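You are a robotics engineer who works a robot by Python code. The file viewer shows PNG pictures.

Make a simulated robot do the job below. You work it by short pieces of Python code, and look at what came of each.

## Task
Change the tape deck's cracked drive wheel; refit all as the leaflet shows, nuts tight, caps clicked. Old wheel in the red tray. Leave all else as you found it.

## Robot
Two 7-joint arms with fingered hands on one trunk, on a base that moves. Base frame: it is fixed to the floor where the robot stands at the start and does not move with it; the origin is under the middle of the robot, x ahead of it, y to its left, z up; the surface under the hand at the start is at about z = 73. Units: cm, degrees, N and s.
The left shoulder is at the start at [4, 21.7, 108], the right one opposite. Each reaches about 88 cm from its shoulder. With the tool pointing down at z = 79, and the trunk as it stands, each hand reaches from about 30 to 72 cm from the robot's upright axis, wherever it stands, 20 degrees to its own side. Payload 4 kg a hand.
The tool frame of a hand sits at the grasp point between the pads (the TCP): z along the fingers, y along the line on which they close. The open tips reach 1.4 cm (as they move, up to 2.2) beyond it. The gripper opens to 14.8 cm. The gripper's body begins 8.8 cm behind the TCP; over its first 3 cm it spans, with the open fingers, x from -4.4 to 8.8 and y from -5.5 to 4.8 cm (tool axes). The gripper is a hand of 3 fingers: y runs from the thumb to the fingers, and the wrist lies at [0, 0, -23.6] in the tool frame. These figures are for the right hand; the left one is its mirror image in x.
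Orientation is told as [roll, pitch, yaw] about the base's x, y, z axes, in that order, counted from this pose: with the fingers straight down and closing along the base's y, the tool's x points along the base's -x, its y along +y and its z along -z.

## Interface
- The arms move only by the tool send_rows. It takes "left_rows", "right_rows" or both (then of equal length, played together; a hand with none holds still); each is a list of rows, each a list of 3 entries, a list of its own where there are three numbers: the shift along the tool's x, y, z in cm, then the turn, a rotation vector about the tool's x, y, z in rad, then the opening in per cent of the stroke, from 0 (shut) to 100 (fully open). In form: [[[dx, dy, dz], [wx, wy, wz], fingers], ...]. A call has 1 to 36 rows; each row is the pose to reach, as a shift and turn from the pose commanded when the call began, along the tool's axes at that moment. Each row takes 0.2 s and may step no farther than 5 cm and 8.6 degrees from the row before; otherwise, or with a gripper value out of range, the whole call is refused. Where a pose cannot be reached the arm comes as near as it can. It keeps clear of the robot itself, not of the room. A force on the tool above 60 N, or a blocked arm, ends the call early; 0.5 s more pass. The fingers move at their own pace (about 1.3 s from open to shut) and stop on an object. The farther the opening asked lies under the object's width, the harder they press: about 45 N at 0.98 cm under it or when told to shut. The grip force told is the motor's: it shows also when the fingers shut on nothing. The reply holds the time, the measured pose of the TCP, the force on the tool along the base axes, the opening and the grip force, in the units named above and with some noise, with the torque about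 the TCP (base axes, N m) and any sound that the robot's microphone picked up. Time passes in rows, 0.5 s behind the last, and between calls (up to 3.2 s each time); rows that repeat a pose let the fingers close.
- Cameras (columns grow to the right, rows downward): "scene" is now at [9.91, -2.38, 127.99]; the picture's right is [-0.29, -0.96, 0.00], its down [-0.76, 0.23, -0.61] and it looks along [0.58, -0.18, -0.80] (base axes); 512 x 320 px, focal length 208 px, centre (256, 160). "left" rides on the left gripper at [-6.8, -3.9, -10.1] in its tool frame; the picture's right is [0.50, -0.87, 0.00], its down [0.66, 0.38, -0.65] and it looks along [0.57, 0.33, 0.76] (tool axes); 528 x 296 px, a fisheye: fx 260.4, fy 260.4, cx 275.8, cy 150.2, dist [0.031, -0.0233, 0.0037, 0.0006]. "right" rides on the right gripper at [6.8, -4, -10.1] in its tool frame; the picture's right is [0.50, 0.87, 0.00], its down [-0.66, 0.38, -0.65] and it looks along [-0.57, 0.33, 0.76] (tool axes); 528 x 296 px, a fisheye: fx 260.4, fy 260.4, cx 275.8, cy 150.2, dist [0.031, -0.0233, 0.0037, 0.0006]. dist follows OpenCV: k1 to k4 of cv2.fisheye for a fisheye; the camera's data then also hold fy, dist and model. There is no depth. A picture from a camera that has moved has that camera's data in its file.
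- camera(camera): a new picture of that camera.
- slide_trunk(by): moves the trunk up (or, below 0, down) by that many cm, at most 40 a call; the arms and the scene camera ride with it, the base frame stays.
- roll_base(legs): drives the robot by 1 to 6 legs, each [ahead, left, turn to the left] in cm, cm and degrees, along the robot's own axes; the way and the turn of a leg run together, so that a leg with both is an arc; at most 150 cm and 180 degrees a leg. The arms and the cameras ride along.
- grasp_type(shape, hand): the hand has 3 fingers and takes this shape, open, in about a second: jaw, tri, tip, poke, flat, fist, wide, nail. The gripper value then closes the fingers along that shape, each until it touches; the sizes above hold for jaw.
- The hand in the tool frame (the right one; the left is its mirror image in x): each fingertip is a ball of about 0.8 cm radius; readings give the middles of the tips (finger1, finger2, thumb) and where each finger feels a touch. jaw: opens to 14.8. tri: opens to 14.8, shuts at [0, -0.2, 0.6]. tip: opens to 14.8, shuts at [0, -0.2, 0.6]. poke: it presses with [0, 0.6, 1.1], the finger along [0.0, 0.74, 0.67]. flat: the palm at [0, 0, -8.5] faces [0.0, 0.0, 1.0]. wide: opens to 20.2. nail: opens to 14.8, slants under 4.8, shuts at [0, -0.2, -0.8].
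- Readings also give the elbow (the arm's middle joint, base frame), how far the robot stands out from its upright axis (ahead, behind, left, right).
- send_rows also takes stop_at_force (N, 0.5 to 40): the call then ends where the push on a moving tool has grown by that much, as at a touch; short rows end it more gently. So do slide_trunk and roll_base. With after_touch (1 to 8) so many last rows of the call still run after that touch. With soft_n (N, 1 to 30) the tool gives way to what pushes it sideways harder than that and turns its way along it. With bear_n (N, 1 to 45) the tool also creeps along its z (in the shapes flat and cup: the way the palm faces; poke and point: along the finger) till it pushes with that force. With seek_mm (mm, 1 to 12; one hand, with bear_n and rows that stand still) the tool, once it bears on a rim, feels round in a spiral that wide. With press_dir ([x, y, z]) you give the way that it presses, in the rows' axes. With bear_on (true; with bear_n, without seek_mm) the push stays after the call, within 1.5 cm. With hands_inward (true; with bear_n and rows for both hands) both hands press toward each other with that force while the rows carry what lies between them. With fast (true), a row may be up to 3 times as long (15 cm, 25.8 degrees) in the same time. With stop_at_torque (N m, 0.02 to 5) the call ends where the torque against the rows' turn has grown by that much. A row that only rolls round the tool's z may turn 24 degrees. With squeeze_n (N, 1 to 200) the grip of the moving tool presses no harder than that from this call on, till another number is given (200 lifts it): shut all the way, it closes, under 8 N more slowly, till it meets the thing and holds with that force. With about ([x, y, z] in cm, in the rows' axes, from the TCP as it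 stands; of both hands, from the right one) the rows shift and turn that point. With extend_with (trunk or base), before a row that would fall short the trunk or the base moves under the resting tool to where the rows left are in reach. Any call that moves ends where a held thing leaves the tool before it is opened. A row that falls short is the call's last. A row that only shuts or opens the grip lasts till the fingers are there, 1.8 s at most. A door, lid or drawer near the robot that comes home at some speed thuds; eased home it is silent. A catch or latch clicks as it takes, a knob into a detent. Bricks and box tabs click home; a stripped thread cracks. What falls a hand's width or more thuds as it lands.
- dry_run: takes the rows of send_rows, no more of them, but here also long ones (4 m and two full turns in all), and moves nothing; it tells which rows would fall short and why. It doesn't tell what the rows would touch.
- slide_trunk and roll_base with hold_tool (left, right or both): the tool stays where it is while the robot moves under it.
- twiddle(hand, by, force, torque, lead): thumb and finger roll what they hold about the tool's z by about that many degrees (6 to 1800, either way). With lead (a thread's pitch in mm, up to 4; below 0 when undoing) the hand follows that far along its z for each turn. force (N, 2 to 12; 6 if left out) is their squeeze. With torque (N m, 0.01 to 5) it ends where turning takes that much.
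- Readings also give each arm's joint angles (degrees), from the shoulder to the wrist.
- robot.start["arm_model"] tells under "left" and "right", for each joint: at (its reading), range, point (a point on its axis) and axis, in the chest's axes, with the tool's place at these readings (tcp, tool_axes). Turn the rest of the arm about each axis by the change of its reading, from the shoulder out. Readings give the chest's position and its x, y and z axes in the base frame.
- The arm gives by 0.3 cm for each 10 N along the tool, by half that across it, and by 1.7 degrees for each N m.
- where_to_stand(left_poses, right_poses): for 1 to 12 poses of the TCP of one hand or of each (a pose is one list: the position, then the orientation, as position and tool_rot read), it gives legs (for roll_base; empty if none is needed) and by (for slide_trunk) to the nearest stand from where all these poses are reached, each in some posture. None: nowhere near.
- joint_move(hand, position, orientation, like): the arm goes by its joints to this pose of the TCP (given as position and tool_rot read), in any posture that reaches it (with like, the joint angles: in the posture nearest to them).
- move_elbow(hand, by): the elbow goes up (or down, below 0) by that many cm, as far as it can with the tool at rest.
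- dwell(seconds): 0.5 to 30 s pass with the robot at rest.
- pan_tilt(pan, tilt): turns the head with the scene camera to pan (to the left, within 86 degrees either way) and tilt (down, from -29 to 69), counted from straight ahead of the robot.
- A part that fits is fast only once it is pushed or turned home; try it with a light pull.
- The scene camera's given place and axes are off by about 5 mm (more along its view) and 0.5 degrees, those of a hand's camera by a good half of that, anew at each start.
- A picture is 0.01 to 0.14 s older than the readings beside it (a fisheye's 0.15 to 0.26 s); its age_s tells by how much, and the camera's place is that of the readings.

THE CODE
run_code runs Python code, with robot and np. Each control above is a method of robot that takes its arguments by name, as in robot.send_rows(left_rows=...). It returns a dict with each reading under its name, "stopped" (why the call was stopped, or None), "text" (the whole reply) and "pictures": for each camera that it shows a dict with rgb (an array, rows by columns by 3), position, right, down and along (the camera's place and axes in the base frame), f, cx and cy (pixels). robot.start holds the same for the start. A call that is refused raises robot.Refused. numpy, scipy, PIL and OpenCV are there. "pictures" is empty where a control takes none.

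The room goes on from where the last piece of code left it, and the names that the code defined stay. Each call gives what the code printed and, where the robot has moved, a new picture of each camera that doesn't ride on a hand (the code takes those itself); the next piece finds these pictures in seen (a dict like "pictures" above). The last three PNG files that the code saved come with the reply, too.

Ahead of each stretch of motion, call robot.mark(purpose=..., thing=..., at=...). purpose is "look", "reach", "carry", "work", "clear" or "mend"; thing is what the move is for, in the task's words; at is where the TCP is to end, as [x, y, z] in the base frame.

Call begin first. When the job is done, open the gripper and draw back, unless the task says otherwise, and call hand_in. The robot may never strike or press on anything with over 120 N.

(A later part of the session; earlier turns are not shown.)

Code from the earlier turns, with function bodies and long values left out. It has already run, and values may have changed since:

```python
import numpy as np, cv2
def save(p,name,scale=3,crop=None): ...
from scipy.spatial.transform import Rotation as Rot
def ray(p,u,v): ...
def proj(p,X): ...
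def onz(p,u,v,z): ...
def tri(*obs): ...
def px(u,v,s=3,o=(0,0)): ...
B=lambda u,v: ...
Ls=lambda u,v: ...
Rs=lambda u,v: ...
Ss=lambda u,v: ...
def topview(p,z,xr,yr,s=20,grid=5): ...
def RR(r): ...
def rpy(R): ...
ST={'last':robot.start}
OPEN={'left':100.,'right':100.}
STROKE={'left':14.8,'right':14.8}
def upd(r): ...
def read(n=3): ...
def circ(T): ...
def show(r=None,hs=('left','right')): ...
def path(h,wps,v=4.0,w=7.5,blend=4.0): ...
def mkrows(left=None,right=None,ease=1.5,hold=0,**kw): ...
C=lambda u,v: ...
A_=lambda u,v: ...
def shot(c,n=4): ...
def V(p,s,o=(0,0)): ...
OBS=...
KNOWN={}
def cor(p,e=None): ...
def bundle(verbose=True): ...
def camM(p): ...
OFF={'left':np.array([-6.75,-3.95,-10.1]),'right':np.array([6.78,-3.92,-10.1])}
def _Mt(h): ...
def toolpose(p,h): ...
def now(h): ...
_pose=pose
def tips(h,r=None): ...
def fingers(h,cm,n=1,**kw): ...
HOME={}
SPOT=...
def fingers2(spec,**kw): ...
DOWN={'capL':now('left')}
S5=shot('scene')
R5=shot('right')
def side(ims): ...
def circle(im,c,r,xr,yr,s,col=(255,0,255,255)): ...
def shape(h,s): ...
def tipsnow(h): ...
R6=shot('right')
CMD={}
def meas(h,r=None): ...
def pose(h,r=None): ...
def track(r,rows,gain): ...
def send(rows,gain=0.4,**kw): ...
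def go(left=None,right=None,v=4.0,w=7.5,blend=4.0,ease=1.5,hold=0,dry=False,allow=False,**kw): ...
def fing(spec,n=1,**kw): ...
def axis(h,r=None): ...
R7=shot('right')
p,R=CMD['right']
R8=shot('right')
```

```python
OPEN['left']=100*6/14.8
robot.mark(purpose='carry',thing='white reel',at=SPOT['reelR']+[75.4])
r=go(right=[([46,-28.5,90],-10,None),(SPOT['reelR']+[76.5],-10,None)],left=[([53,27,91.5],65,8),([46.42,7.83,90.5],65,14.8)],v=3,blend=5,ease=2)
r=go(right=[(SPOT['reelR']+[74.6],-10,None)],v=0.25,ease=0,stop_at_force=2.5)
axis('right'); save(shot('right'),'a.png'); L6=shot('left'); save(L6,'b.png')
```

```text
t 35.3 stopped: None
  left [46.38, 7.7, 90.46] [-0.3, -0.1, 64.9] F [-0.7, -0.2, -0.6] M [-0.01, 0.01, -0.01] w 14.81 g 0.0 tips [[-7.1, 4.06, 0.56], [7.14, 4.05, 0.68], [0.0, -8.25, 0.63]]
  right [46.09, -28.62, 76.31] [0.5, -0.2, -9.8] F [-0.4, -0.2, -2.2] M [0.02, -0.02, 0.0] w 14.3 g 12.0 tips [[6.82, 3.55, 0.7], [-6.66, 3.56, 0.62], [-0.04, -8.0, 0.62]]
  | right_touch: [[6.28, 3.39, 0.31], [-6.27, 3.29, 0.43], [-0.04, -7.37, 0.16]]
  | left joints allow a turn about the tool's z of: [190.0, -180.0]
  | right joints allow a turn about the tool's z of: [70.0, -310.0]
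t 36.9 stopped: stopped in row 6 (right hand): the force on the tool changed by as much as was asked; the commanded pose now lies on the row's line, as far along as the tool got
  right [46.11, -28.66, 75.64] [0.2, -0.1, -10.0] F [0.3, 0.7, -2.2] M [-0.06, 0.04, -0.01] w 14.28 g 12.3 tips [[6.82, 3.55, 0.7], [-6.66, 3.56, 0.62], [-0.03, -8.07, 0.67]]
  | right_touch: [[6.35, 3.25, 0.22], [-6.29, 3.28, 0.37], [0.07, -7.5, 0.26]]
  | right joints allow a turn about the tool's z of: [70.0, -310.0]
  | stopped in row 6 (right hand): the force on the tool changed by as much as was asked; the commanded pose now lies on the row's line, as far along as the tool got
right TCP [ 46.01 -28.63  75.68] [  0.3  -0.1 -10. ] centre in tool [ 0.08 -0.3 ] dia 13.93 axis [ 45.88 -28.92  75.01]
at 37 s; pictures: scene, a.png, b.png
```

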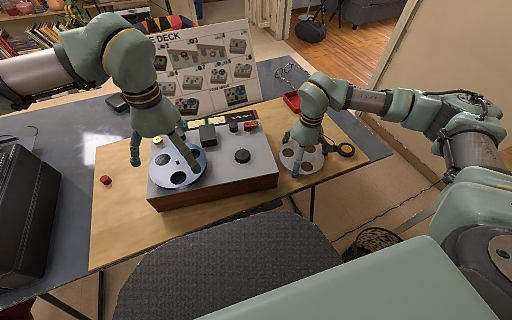

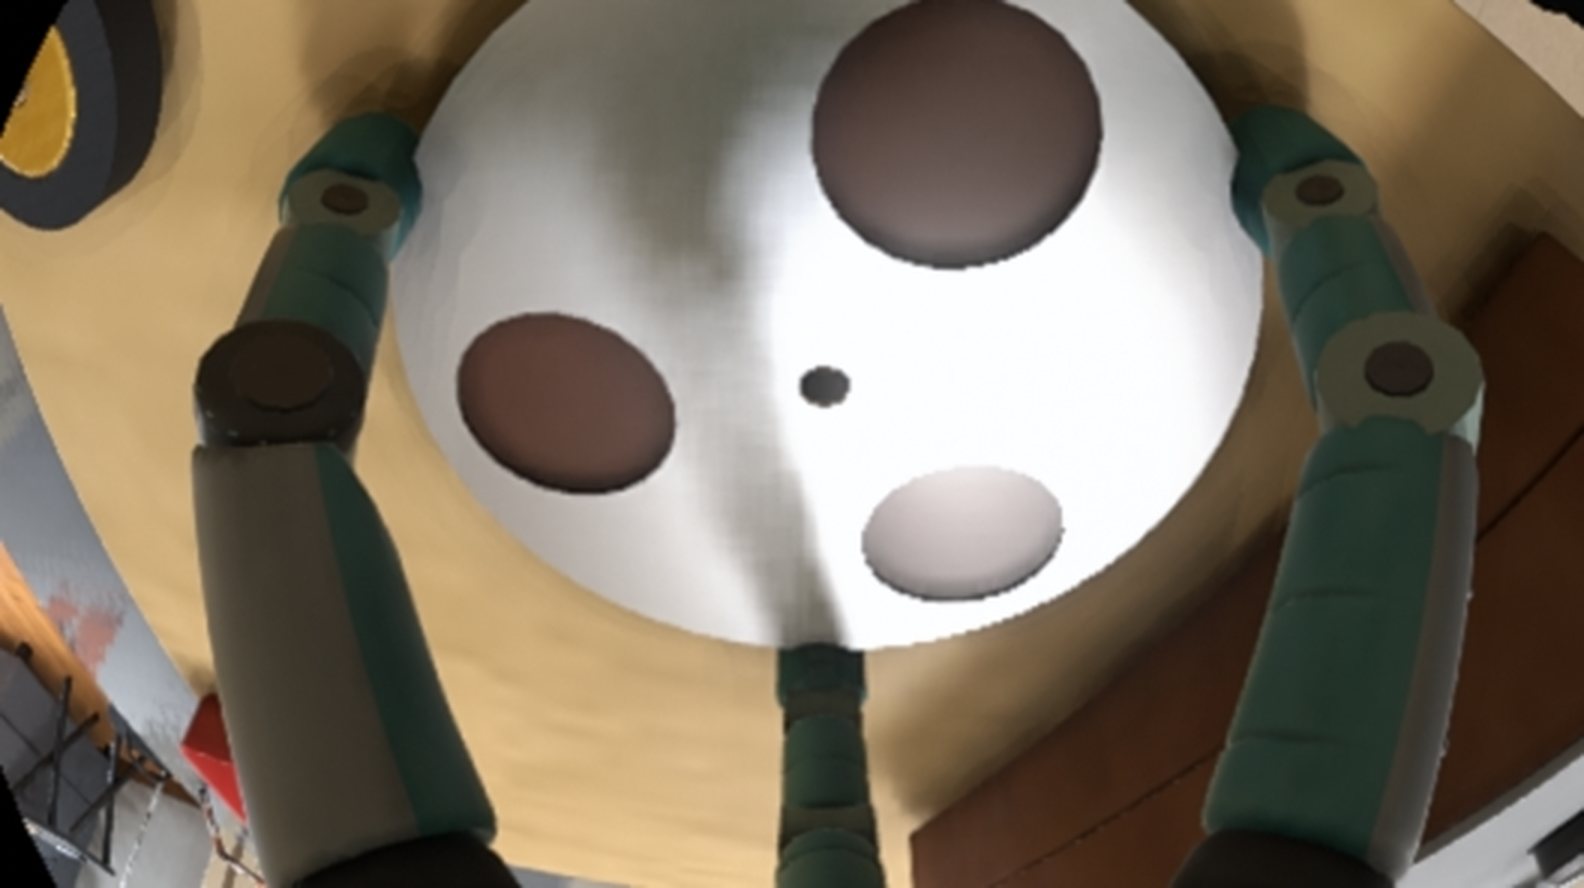

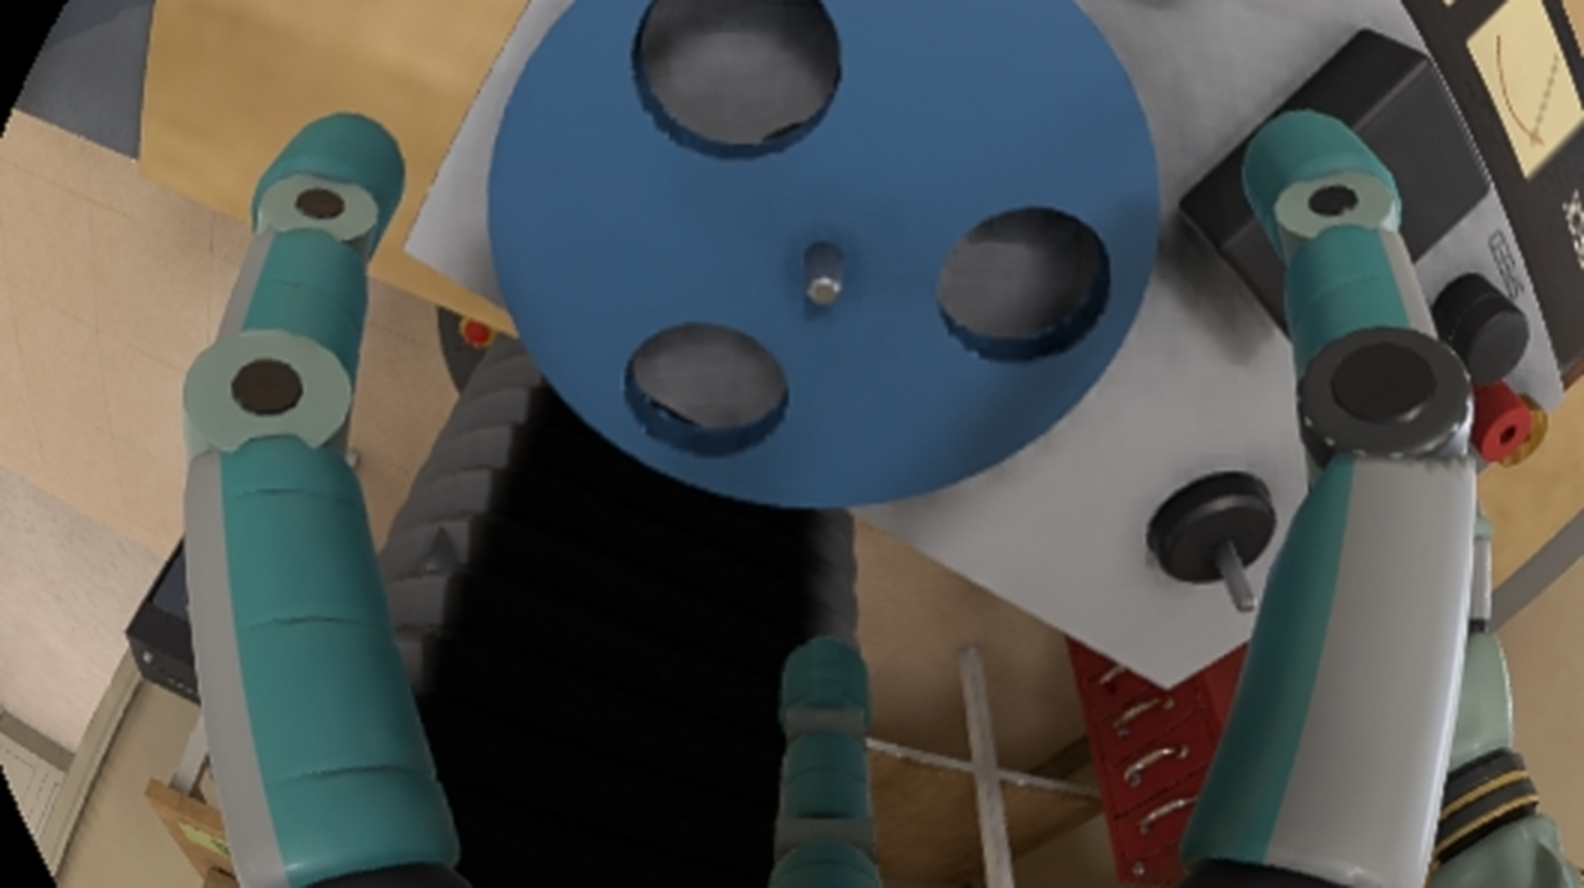

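```python
DOWN['reelR']=meas('right')
robot.mark(purpose='clear',thing='white reel',at=[46,-28.6,80])
fing({'right':16.8})
R9=shot('right')
robot.mark(purpose='reach',thing='blue reel',at=[46.42,7.83,85.6])
shape('left','wide')
p,R=CMD['right']
r=go(right=[(p+[0,0,6],None,None),([52,-22,92],-10,14)],left=[([46.42,7.83,88.5],65,17)],v=3,blend=4)
R10=shot('right')
save(R9,'a.png'); save(R10,'b.png'); tipsnow('left')
```

```text
t 39.3 stopped: None
  right [46.03, -28.34, 75.65] [0.4, 0.0, -10.1] F [0.3, 0.1, 0.9] M [0.02, -0.01, 0.0] w 16.94 g 0.0 tips [[7.86, 4.55, -0.01], [-7.85, 4.62, 0.04], [0.03, -9.2, -0.05]]
  | left_mean force: [0.03, 0.08, 0.07]
  | right_mean force: [-0.08, -0.05, -0.28]
  | right joints allow a turn about the tool's z of: [70.0, -310.0]
t 40.2 stopped: None
  left [46.37, 7.71, 90.46] [-0.3, -0.1, 64.9] F [0.5, -0.4, -0.1] M [-0.01, 0.02, 0.02] w 20.14 g 0.0 tips [[-9.5, 5.49, -1.02], [9.41, 5.42, -1.11], [-0.01, -10.93, -1.36]]
t 42.6 stopped: None
  left [46.35, 7.94, 88.48] [-0.3, -0.1, 64.9] F [0.1, -0.9, 0.0] M [0.0, -0.02, -0.01] w 16.66 g 0.0 tips [[-7.99, 4.7, -0.03], [7.96, 4.6, -0.12], [0.07, -9.33, -0.14]]
  right [51.99, -21.91, 91.92] [0.0, 0.1, -10.1] F [0.8, 1.2, -0.4] M [0.01, 0.01, -0.04] w 13.91 g 0.1 tips [[6.66, 3.91, 0.51], [-6.8, 3.87, 0.64], [-0.03, -7.74, 0.48]]
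  | left joints allow a turn about the tool's z of: [190.0, -180.0]
  | right joints allow a turn about the tool's z of: [80.0, -290.0]
left tips [[45.5, 17.0, 88.5], [38.8, 2.5, 88.6], [54.8, 3.9, 88.6]] centre [46.4   7.79] dia 16.91
at 43 s; pictures: scene, a.png, b.png
```

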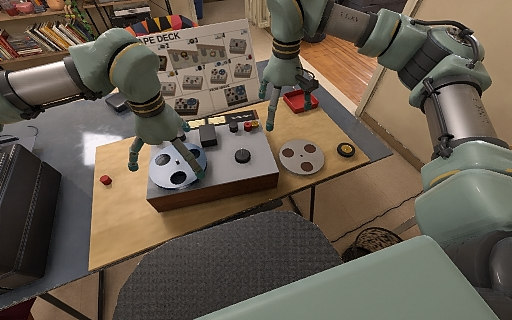

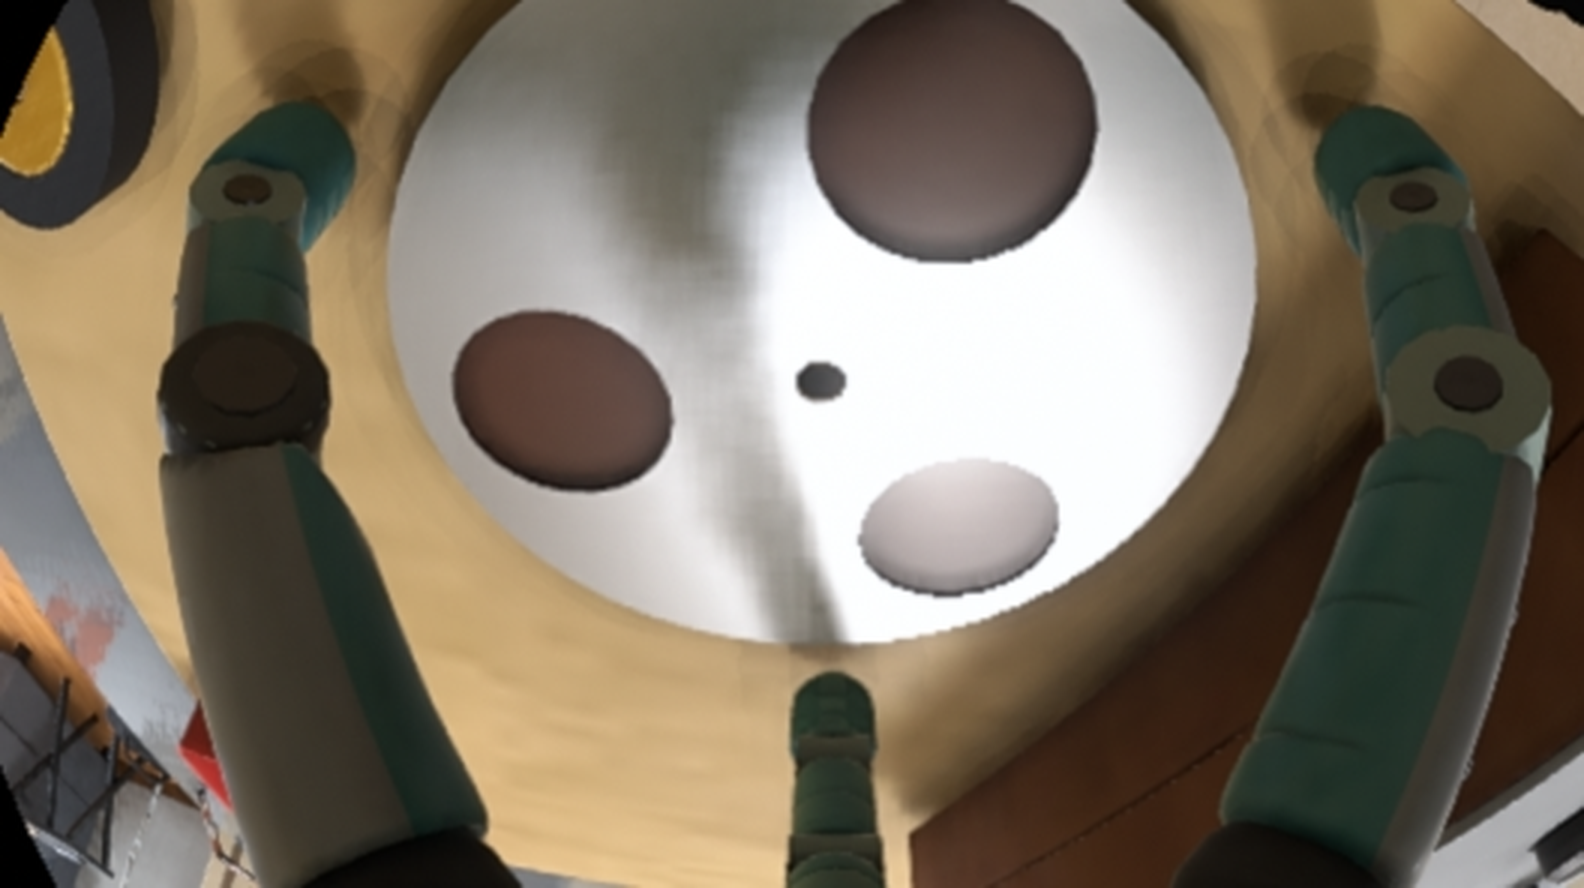

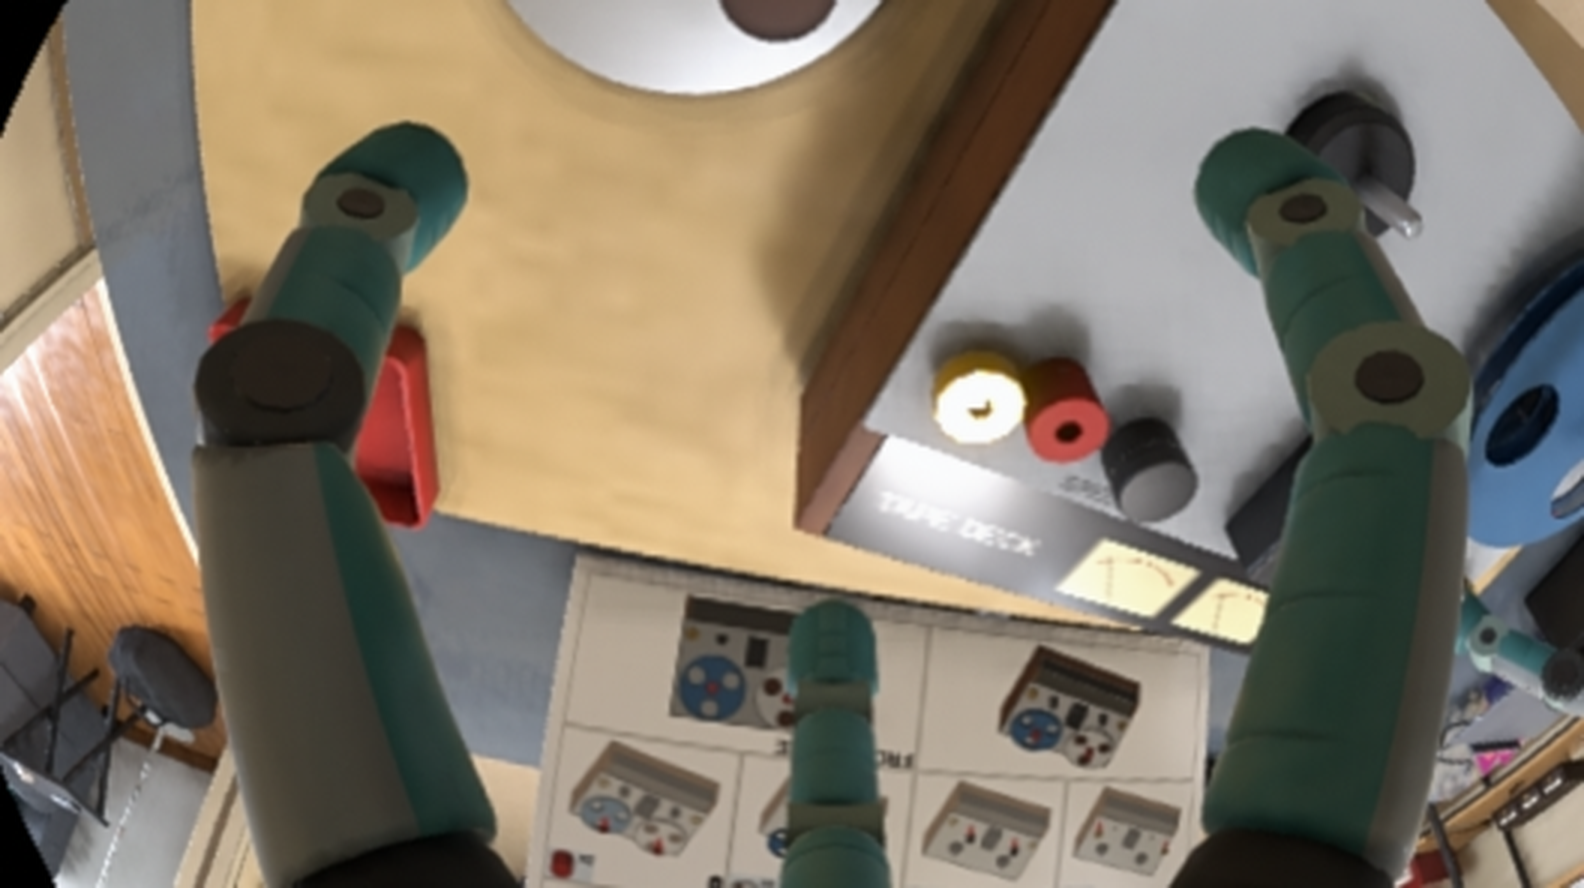

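```python
robot.mark(purpose='reach',thing='blue reel',at=[46.42,7.83,85.5])
r=go(left=[([46.42,7.83,85.5],65,None)],v=0.5,ease=1,stop_at_force=4)
assert r['stopped'] is None
r=fing({'left':0},squeeze_n=12)
axis('left'); HOME['reelL']=meas('left'); L7=shot('left'); save(L7,'a.png')
```

```text
t 44.6 stopped: None
  left [46.41, 7.78, 85.43] [-0.3, -0.1, 64.9] F [0.9, 0.1, -1.4] M [-0.09, -0.03, 0.04] w 16.67 g 0.0 tips [[-7.99, 4.7, -0.03], [7.96, 4.6, -0.12], [0.07, -9.33, -0.14]]
  | left joints allow a turn about the tool's z of: [200.0, -180.0]
t 46.4 stopped: None
  left [46.44, 7.86, 85.37] [-0.3, -0.1, 64.9] F [-0.9, 0.6, 0.6] M [0.01, -0.02, -0.02] w 14.16 g 11.9 tips [[-6.59, 3.79, 0.6], [6.66, 3.91, 0.73], [-0.01, -7.87, 0.72]]
  | left_mean force: [-0.04, 0.57, 0.26]
  | left_touch: [[-6.28, 3.68, 0.47], [6.31, 3.58, 0.31], [0.13, -7.33, 0.13]]
  | right_mean force: [-0.13, 0.13, 0.07]
  | left joints allow a turn about the tool's z of: [200.0, -180.0]
left TCP [46.42  7.83 85.48] [-0.3 -0.1 65. ] centre in tool [ 0.07 -0.14] dia 13.87 axis [46.52  7.71 84.8 ]
at 46 s; pictures: scene, a.png
```

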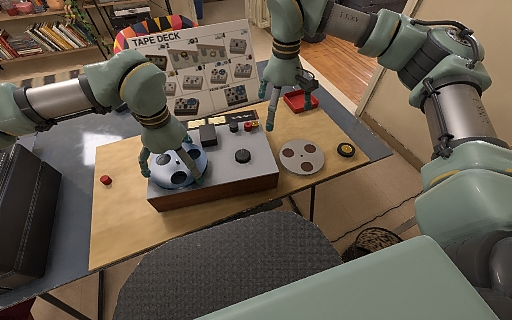

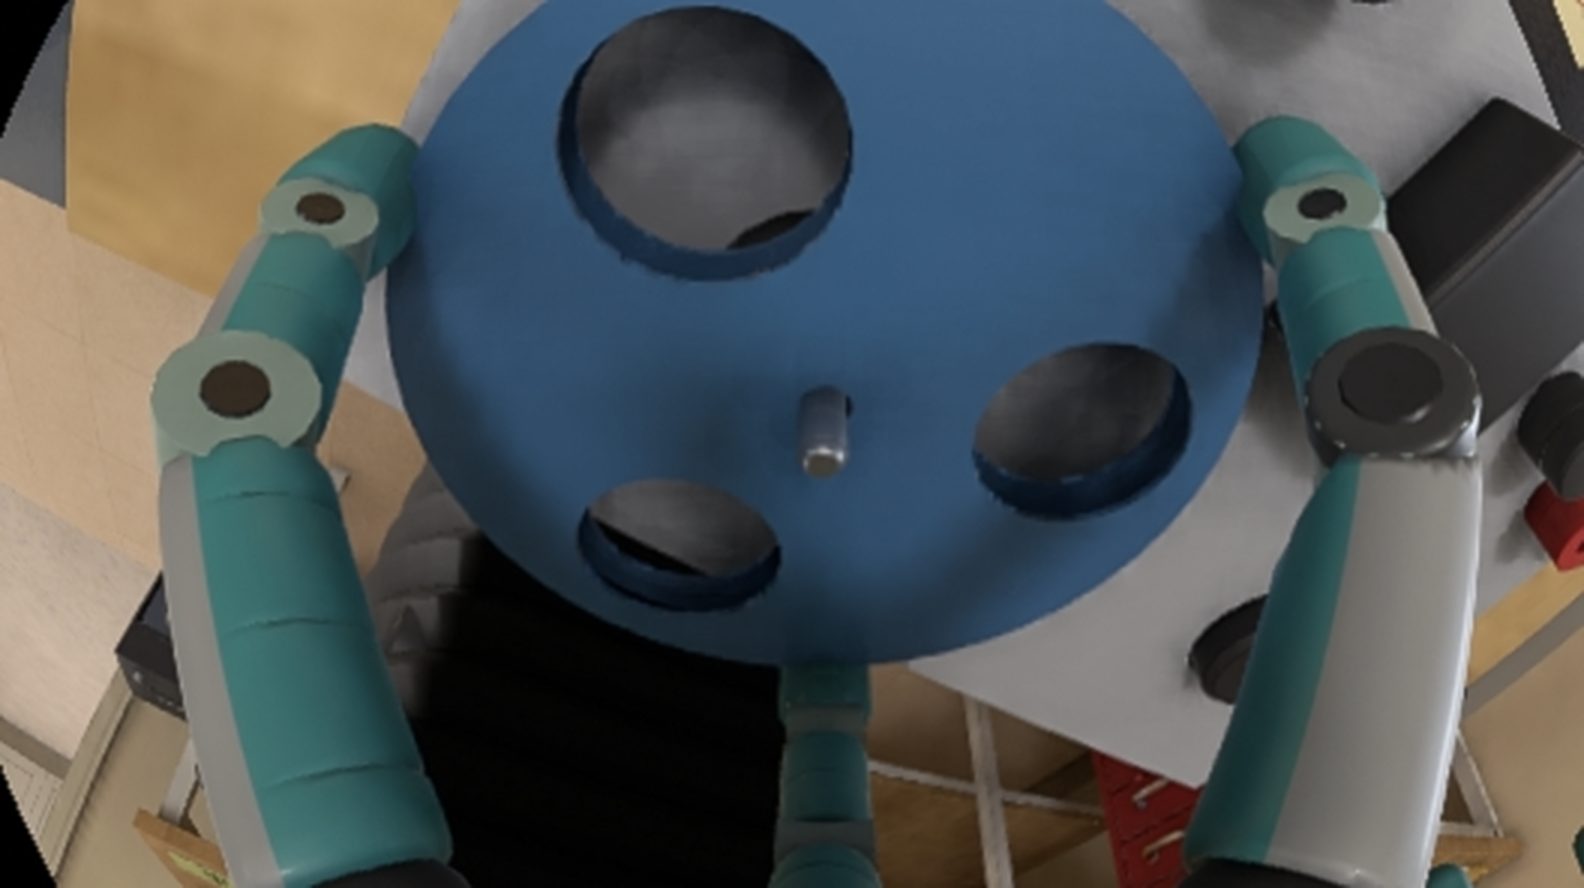

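```python
r10=V(R10,3); r6=V(R6,3)
OBS['knobR'].append(r10(1159,490)); OBS['nutR'].append(r10(981,407)); OBS['nutR'].append(r6(488,530))
OBS['fallen']=[r10(1069,431),r6(563,559),V(L6,3)(1508,433),V(S5,7,(130,70))(826,382)]
OBS['pFR'].append(r10(866,423)); OBS['pNR'].append(V(L6,3)(1168,689))
OBS['spinR']=[r10(1410,227),r6(849,340),V(L6,3)(1247,603),V(R5,3)(1138,313)]
OBS['spinL']=[V(L6,3)(824,292),V(L7,3)(823,463),V(R5,3)(1472,512)]
KNOWN['spinR']=(np.array([45.38,-9.18,87.3]),[0.06,0.06,5]); KNOWN['spinL']=(np.array([46.45,7.79,87.3]),[0.06,0.06,5])
PT=bundle()
p,R=CMD['left']
robot.mark(purpose='carry',thing='blue reel',at=SPOT['reelL']+[75.6])
r=go(left=[(p+[0,0,4.6],None,None)],v=0.5,ease=1,stop_at_force=10)
assert r['stopped'] is None and r['left_width']>13
L8=shot('left'); save(L8,'a.png')
```

```text
scene [-0.06 -0.24 -0.85  0.05 -0.06  0.12]
left [-0.02 -0.08  0.55 -0.09  0.27 -0.16]
right [-0.38  0.26  0.39 -0.2   0.63 -0.18]
capL [46.39  7.79 87.48] [0.6, 0.7, 1.1, 0.8]
capR [45.36 -9.08 87.57] [0.3, 0.8, 0.8, 0.4, 0.3]
nutL [57.89 13.18 84.36] [0.1, 0.1, 0.4, 0.3]
nutR [ 56.23 -15.93  84.48] [0.2, 0.5, 0.4, 0.2, 0.4, 0.4]
knobL [57.54  6.63 85.07] [0.1, 0.4, 0.3]
knobR [56.56 -9.31 85.22] [0.3, 0.2, 0.3, 1.5, 0.7]
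pNL [39.7  16.57 83.04] [0.1, 0.2, 0.1, 0.2]
pNR [ 37.75 -17.04  82.93] [0.3, 0.2, 0.3, 0.1]
pFL [61.03 15.3  82.78] [0.2, 3.3]
pFR [ 59.02 -18.33  83.02] [0.1, 0.4, 0.2]
hNL [52.02  1.06 85.79] [0.4, 0.7, 0.3, 0.2, 1.3]
hNR [51.76 -3.17 85.77] [0.4, 0.3, 0.5, 0.6, 0.3]
hFL [58.63  0.75 85.74] [1.3, 0.5, 1.2]
hFR [58.45 -3.63 85.65] [0.4, 0.5, 0.5]
hNLb [52.06  1.17 83.22] [0.6, 1.6, 0.4]
holeB1 [48.9  11.52 85.36] [0.1, 0.6]
holeB2 [48.4   3.78 85.36] [0.5, 0.2, 0.3, 0.3]
holeB3 [41.94  8.05 85.37] [0.2, 0.2, 0.1]
holeW1 [47.81 -5.44 85.48] [0.3, 0.7, 2.7, 1.5]
holeW2 [ 47.42 -13.08  85.4 ] [0.1, 0.1, 0.0]
holeW3 [40.91 -8.86 85.43] [0.1, 0.1, 0.4, 0.2]
matNL [30.24 33.37 73.78] [0.8, 1.0, 0.3]
matFL [71.5  37.   74.23] [0.2, 0.1]
wheel [ 43.72 -43.72  76.58] [0.3, 0.1]
deckNRb [ 37.66 -17.02  75.14] [0.1, 0.0]
fallen [ 55.67 -13.49  85.16] [0.2, 1.3, 1.1, 0.6]
spinR [45.53 -9.14 86.67] [0.5, 2.7, 1.4, 1.8]
spinL [46.44  7.83 86.86] [0.5, 0.4, 0.3]
t 49.2 stopped: None
  left [46.42, 7.95, 89.99] [-0.3, -0.1, 64.9] F [0.2, 0.6, -0.8] M [-0.02, 0.01, 0.01] w 14.17 g 11.8 tips [[-6.59, 3.79, 0.6], [6.81, 3.86, 0.66], [-0.05, -7.86, 0.76]]
  | left_touch: [[-6.21, 3.55, 0.51], [6.32, 3.53, 0.26], [0.18, -7.36, 0.17]]
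  | left joints allow a turn about the tool's z of: [190.0, -180.0]
at 49 s; pictures: scene, a.png
```

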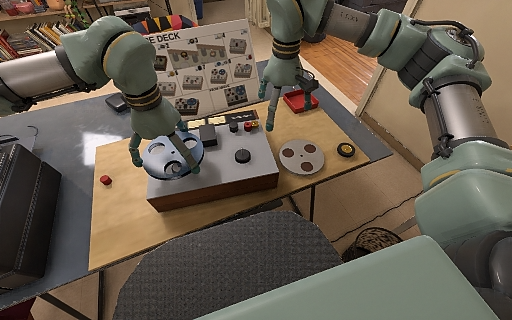

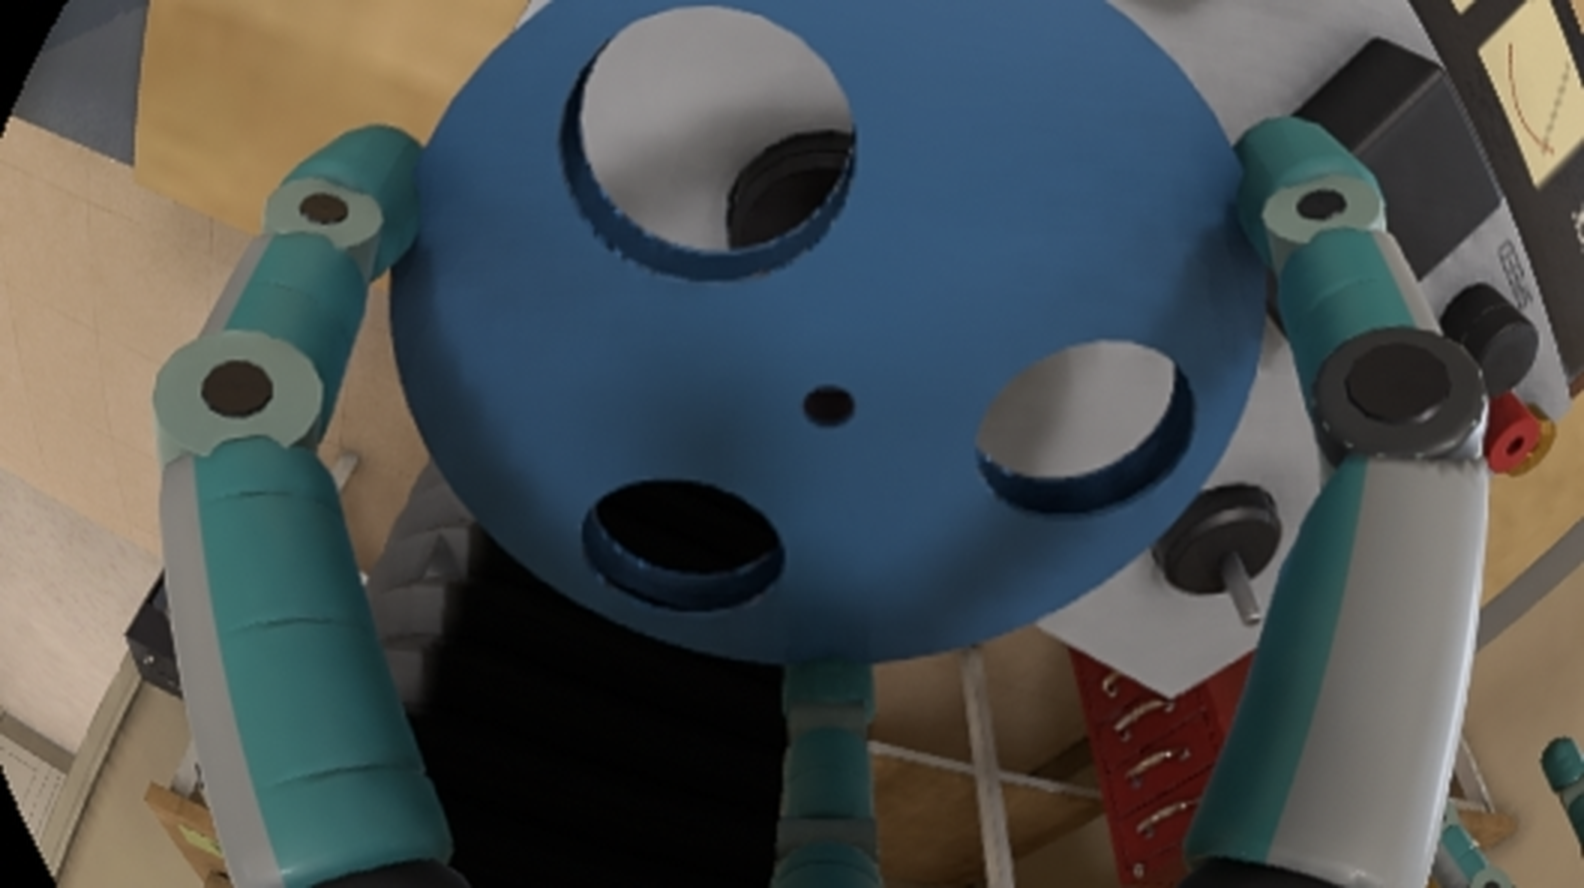

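```python
robot.mark(purpose='reach',thing='right knob',at=[56.55,-9.3,88.5])
shape('right','tip')
robot.mark(purpose='carry',thing='blue reel',at=SPOT['reelL']+[75.6])
r=go(left=[([41.3,26.5,90],65,None),(SPOT['reelL']+[76.5],65,None)],right=[([55,-13,91],15,8),([56.55,-9.3,88.8],30,3.9)],v=3,blend=5,ease=2)
r=go(left=[(SPOT['reelL']+[74.6],65,None)],v=0.25,ease=0,stop_at_force=2.5)
axis('left'); print(r['left_elbow']); save(shot('left'),'a.png'); R11=shot('right'); save(R11,'b.png'); save(shot('scene'),'c.png',6,(60,40,330,230))
```

```text
t 50.1 stopped: None
  right [52.01, -21.89, 91.9] [0.1, 0.1, -10.1] F [0.1, -0.4, -0.3] M [-0.01, -0.01, -0.01] w 14.67 g 0.1 tips [[6.97, 4.1, 0.63], [-7.01, 4.12, 0.61], [-0.03, -8.22, 0.55]]
  | left_touch: [[-6.15, 3.48, 0.36], [6.32, 3.44, 0.3], [0.06, -7.47, 0.21]]
t 54.3 stopped: None
  left [40.91, 26.39, 76.62] [0.2, 0.1, 65.0] F [-0.8, 0.1, 0.7] M [-0.03, -0.01, 0.02] w 14.16 g 11.6 tips [[-6.74, 3.7, 0.66], [6.72, 3.71, 0.61], [-0.05, -7.89, 0.72]]
  right [56.52, -9.23, 88.87] [-0.1, 0.2, 29.9] F [-0.8, 0.4, 0.0] M [-0.01, -0.03, -0.01] w 3.85 g 0.1 tips [[2.33, 1.26, 0.63], [-2.29, 1.43, 0.56], [-0.04, -2.89, 0.68]]
  | left_touch: [[-6.23, 3.38, 0.41], [6.34, 3.45, 0.34], [-0.03, -7.42, 0.22]]
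  | left joints allow a turn about the tool's z of: [200.0, -190.0]
  | right joints allow a turn about the tool's z of: [110.0, -260.0]
t 56.1 stopped: stopped in row 7 (left hand): the force on the tool changed by as much as was asked; the commanded pose now lies on the row's line, as far along as the tool got
  left [40.97, 26.47, 75.71] [0.1, 0.2, 65.0] F [1.2, -0.1, 0.5] M [-0.01, 0.03, -0.02] w 14.15 g 12.7 tips [[-6.64, 3.66, 0.62], [6.85, 3.74, 0.65], [-0.01, -8.01, 0.58]]
  | left_touch: [[-6.23, 3.42, 0.44], [6.32, 3.37, 0.34], [0.11, -7.43, 0.17]]
  | left joints allow a turn about the tool's z of: [200.0, -190.0]
  | stopped in row 7 (left hand): the force on the tool changed by as much as was asked; the commanded pose now lies on the row's line, as far along as the tool got
left TCP [41.   26.49 75.66] [ 0.1  0.2 65. ] centre in tool [ 0.13 -0.21] dia 14.0 axis [41.13 26.29 75.04]
[26.57, 50.29, 104.44]
at 56 s; pictures: scene, a.png, b.png, c.png
```

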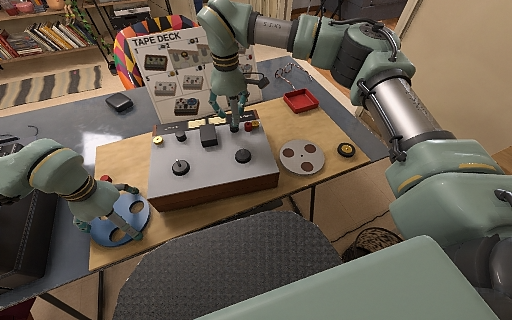

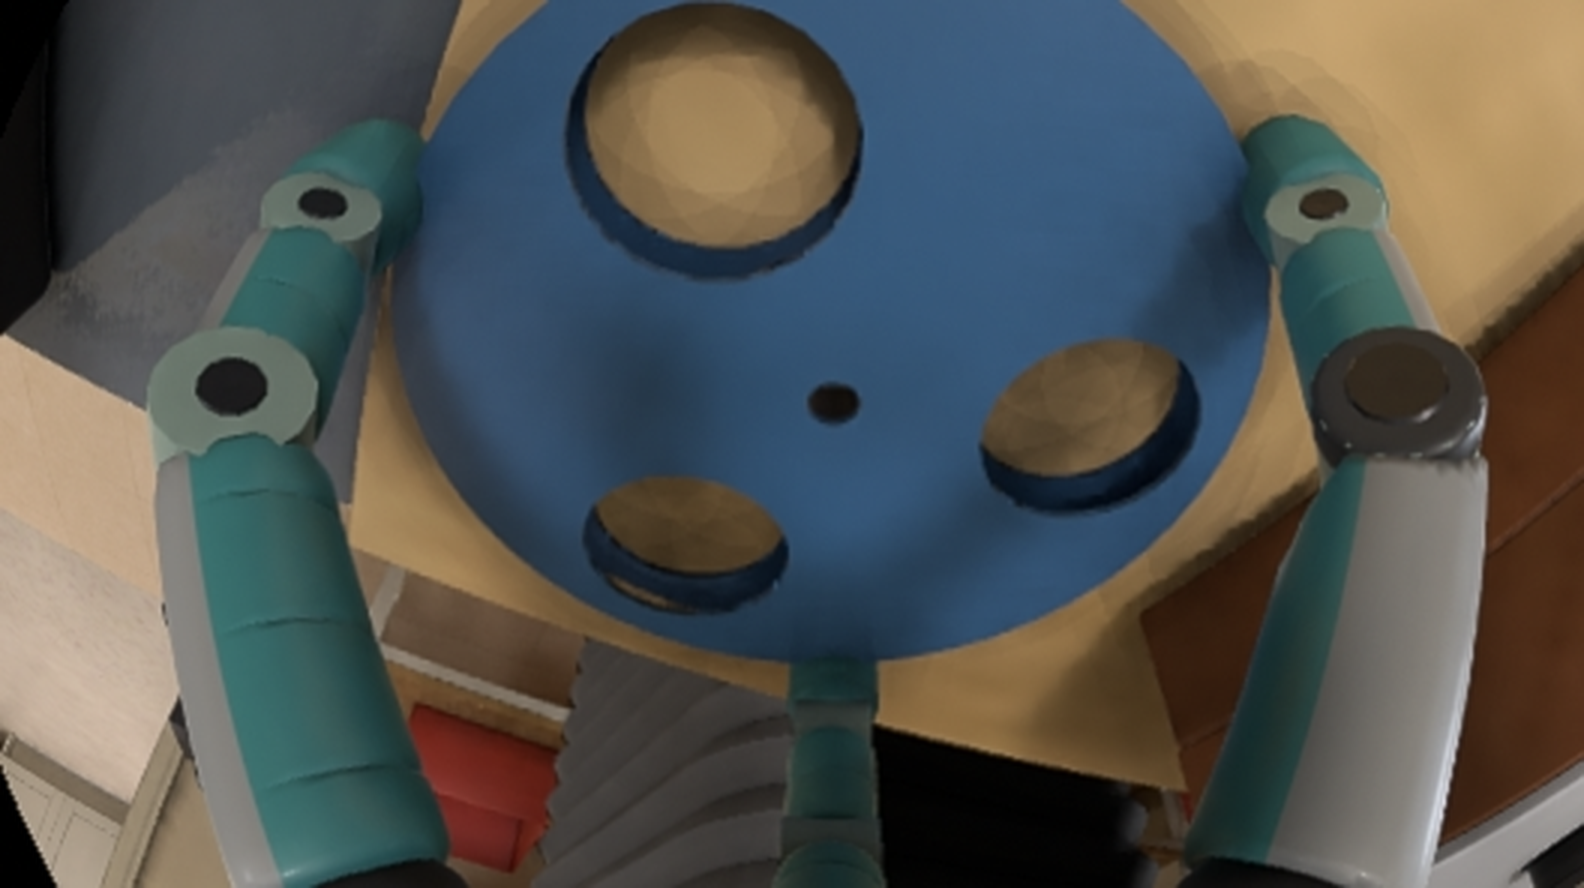

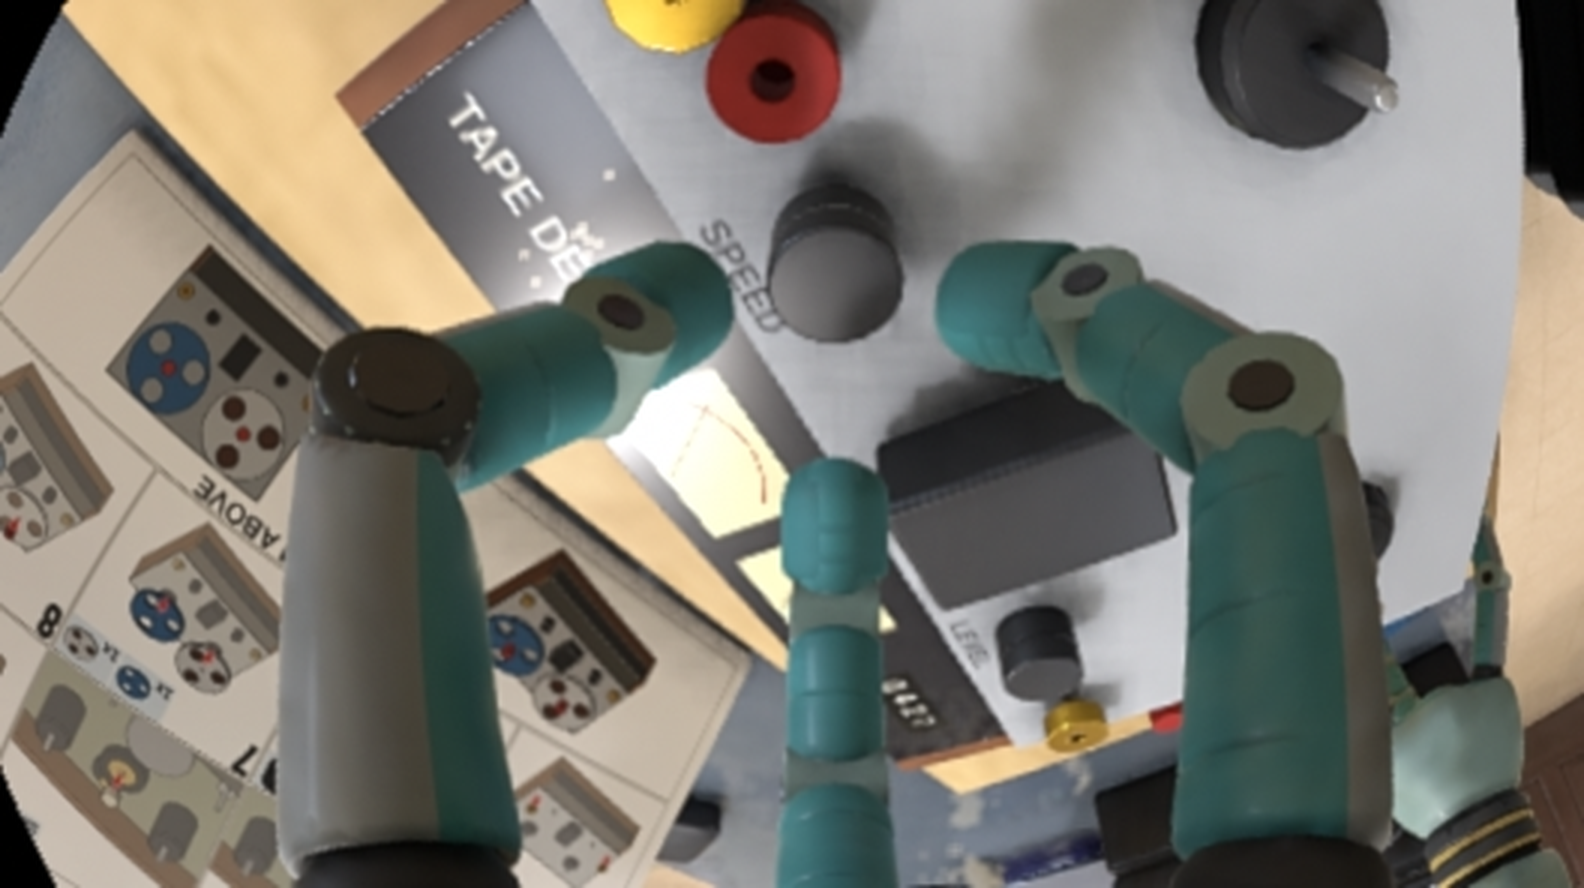

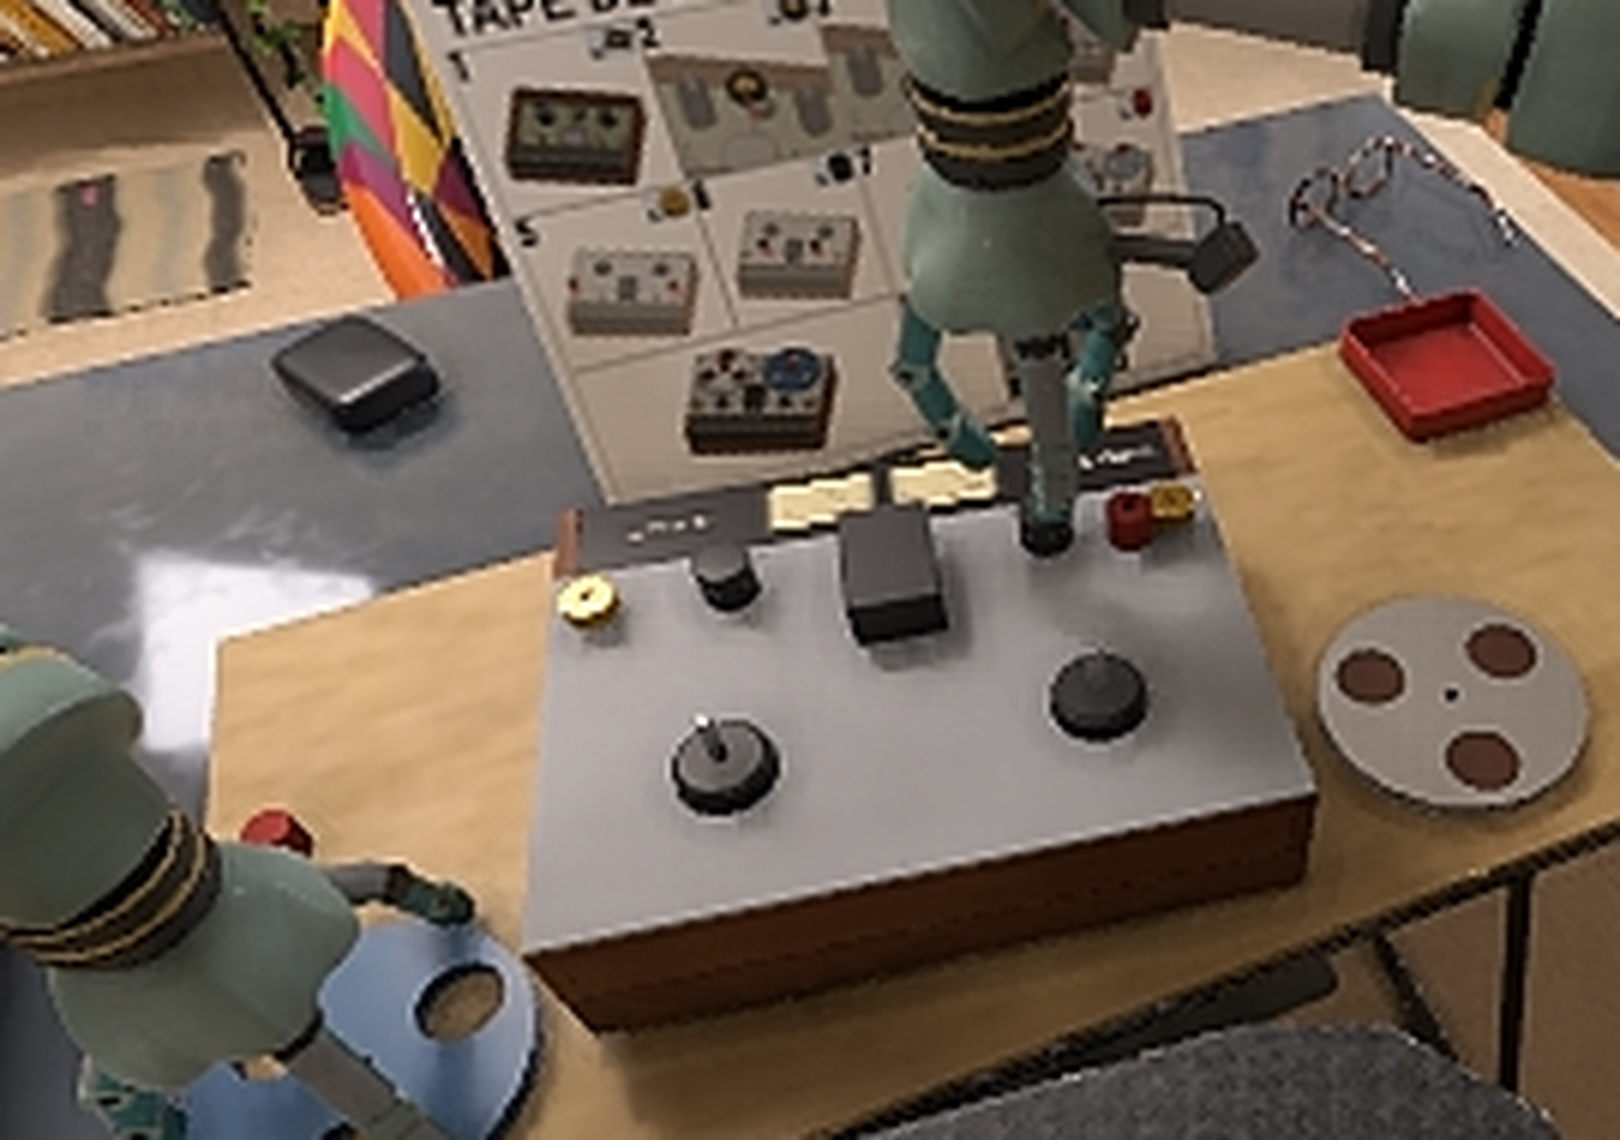

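```python
DOWN['reelL']=meas('left')
robot.mark(purpose='clear',thing='blue reel',at=[41,26.5,82])
fing({'left':16.8})
L9=shot('left')
p,R=CMD['left']
robot.mark(purpose='reach',thing='right knob',at=[56.55,-9.3,85.0])
r=go(right=[([56.55,-9.3,85.0],30,None)],left=[(p+[0,0,4],None,None)],v=0.5,ease=1,stop_at_force=4)
assert r['stopped'] is None
R12=shot('right')
r=fing({'right':0},squeeze_n=18)
axis('right'); HOME['knobR']=meas('right'); R13=shot('right'); save(R13,'a.png'); save(L9,'b.png')
```

```text
t 57.5 stopped: None
  left [40.85, 26.42, 75.63] [0.1, 0.1, 65.0] F [0.6, 0.9, 0.0] M [0.02, -0.02, 0.01] w 16.9 g 0.0 tips [[-7.97, 4.61, 0.01], [7.91, 4.58, -0.03], [0.1, -9.18, -0.06]]
  | left_mean force: [0.09, 0.11, 0.13]
  | right_mean force: [-0.16, -0.05, 0.28]
  | left joints allow a turn about the tool's z of: [200.0, -190.0]
t 60.0 stopped: None
  left [40.86, 26.47, 79.6] [0.1, 0.1, 65.0] F [-0.2, 0.2, 0.8] M [-0.01, 0.0, 0.01] w 16.95 g 0.0 tips [[-7.97, 4.61, 0.01], [8.07, 4.61, -0.02], [0.1, -9.18, -0.06]]
  right [56.5, -9.4, 85.17] [-0.2, 0.2, 29.9] F [-0.8, 0.3, -0.7] M [0.01, 0.0, 0.04] w 3.85 g 0.1 tips [[2.33, 1.26, 0.63], [-2.29, 1.43, 0.56], [-0.04, -2.89, 0.68]]
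  | left joints allow a turn about the tool's z of: [190.0, -190.0]
  | right joints allow a turn about the tool's z of: [110.0, -260.0]
t 61.4 stopped: None
  right [56.43, -9.43, 85.12] [-0.1, 0.2, 29.9] F [-0.4, -1.3, 0.4] M [-0.02, -0.01, -0.02] w 2.34 g 17.8 tips [[1.71, 0.89, 0.54], [-1.56, 0.96, 0.56], [0.03, -1.78, 0.45]]
  | left_mean force: [-0.04, -0.25, -0.14]
  | right_mean force: [-0.33, -0.18, -0.08]
  | right_touch: [[1.2, 0.63, 0.59], [-1.28, 0.7, 0.56], [-0.06, -1.25, 0.61]]
  | right joints allow a turn about the tool's z of: [110.0, -260.0]
right TCP [56.47 -9.43 85.14] [-0.1  0.2 30. ] centre in tool [0.06 0.07] dia 2.09 axis [56.38 -9.4  84.62]
at 61 s; pictures: scene, a.png, b.png
```

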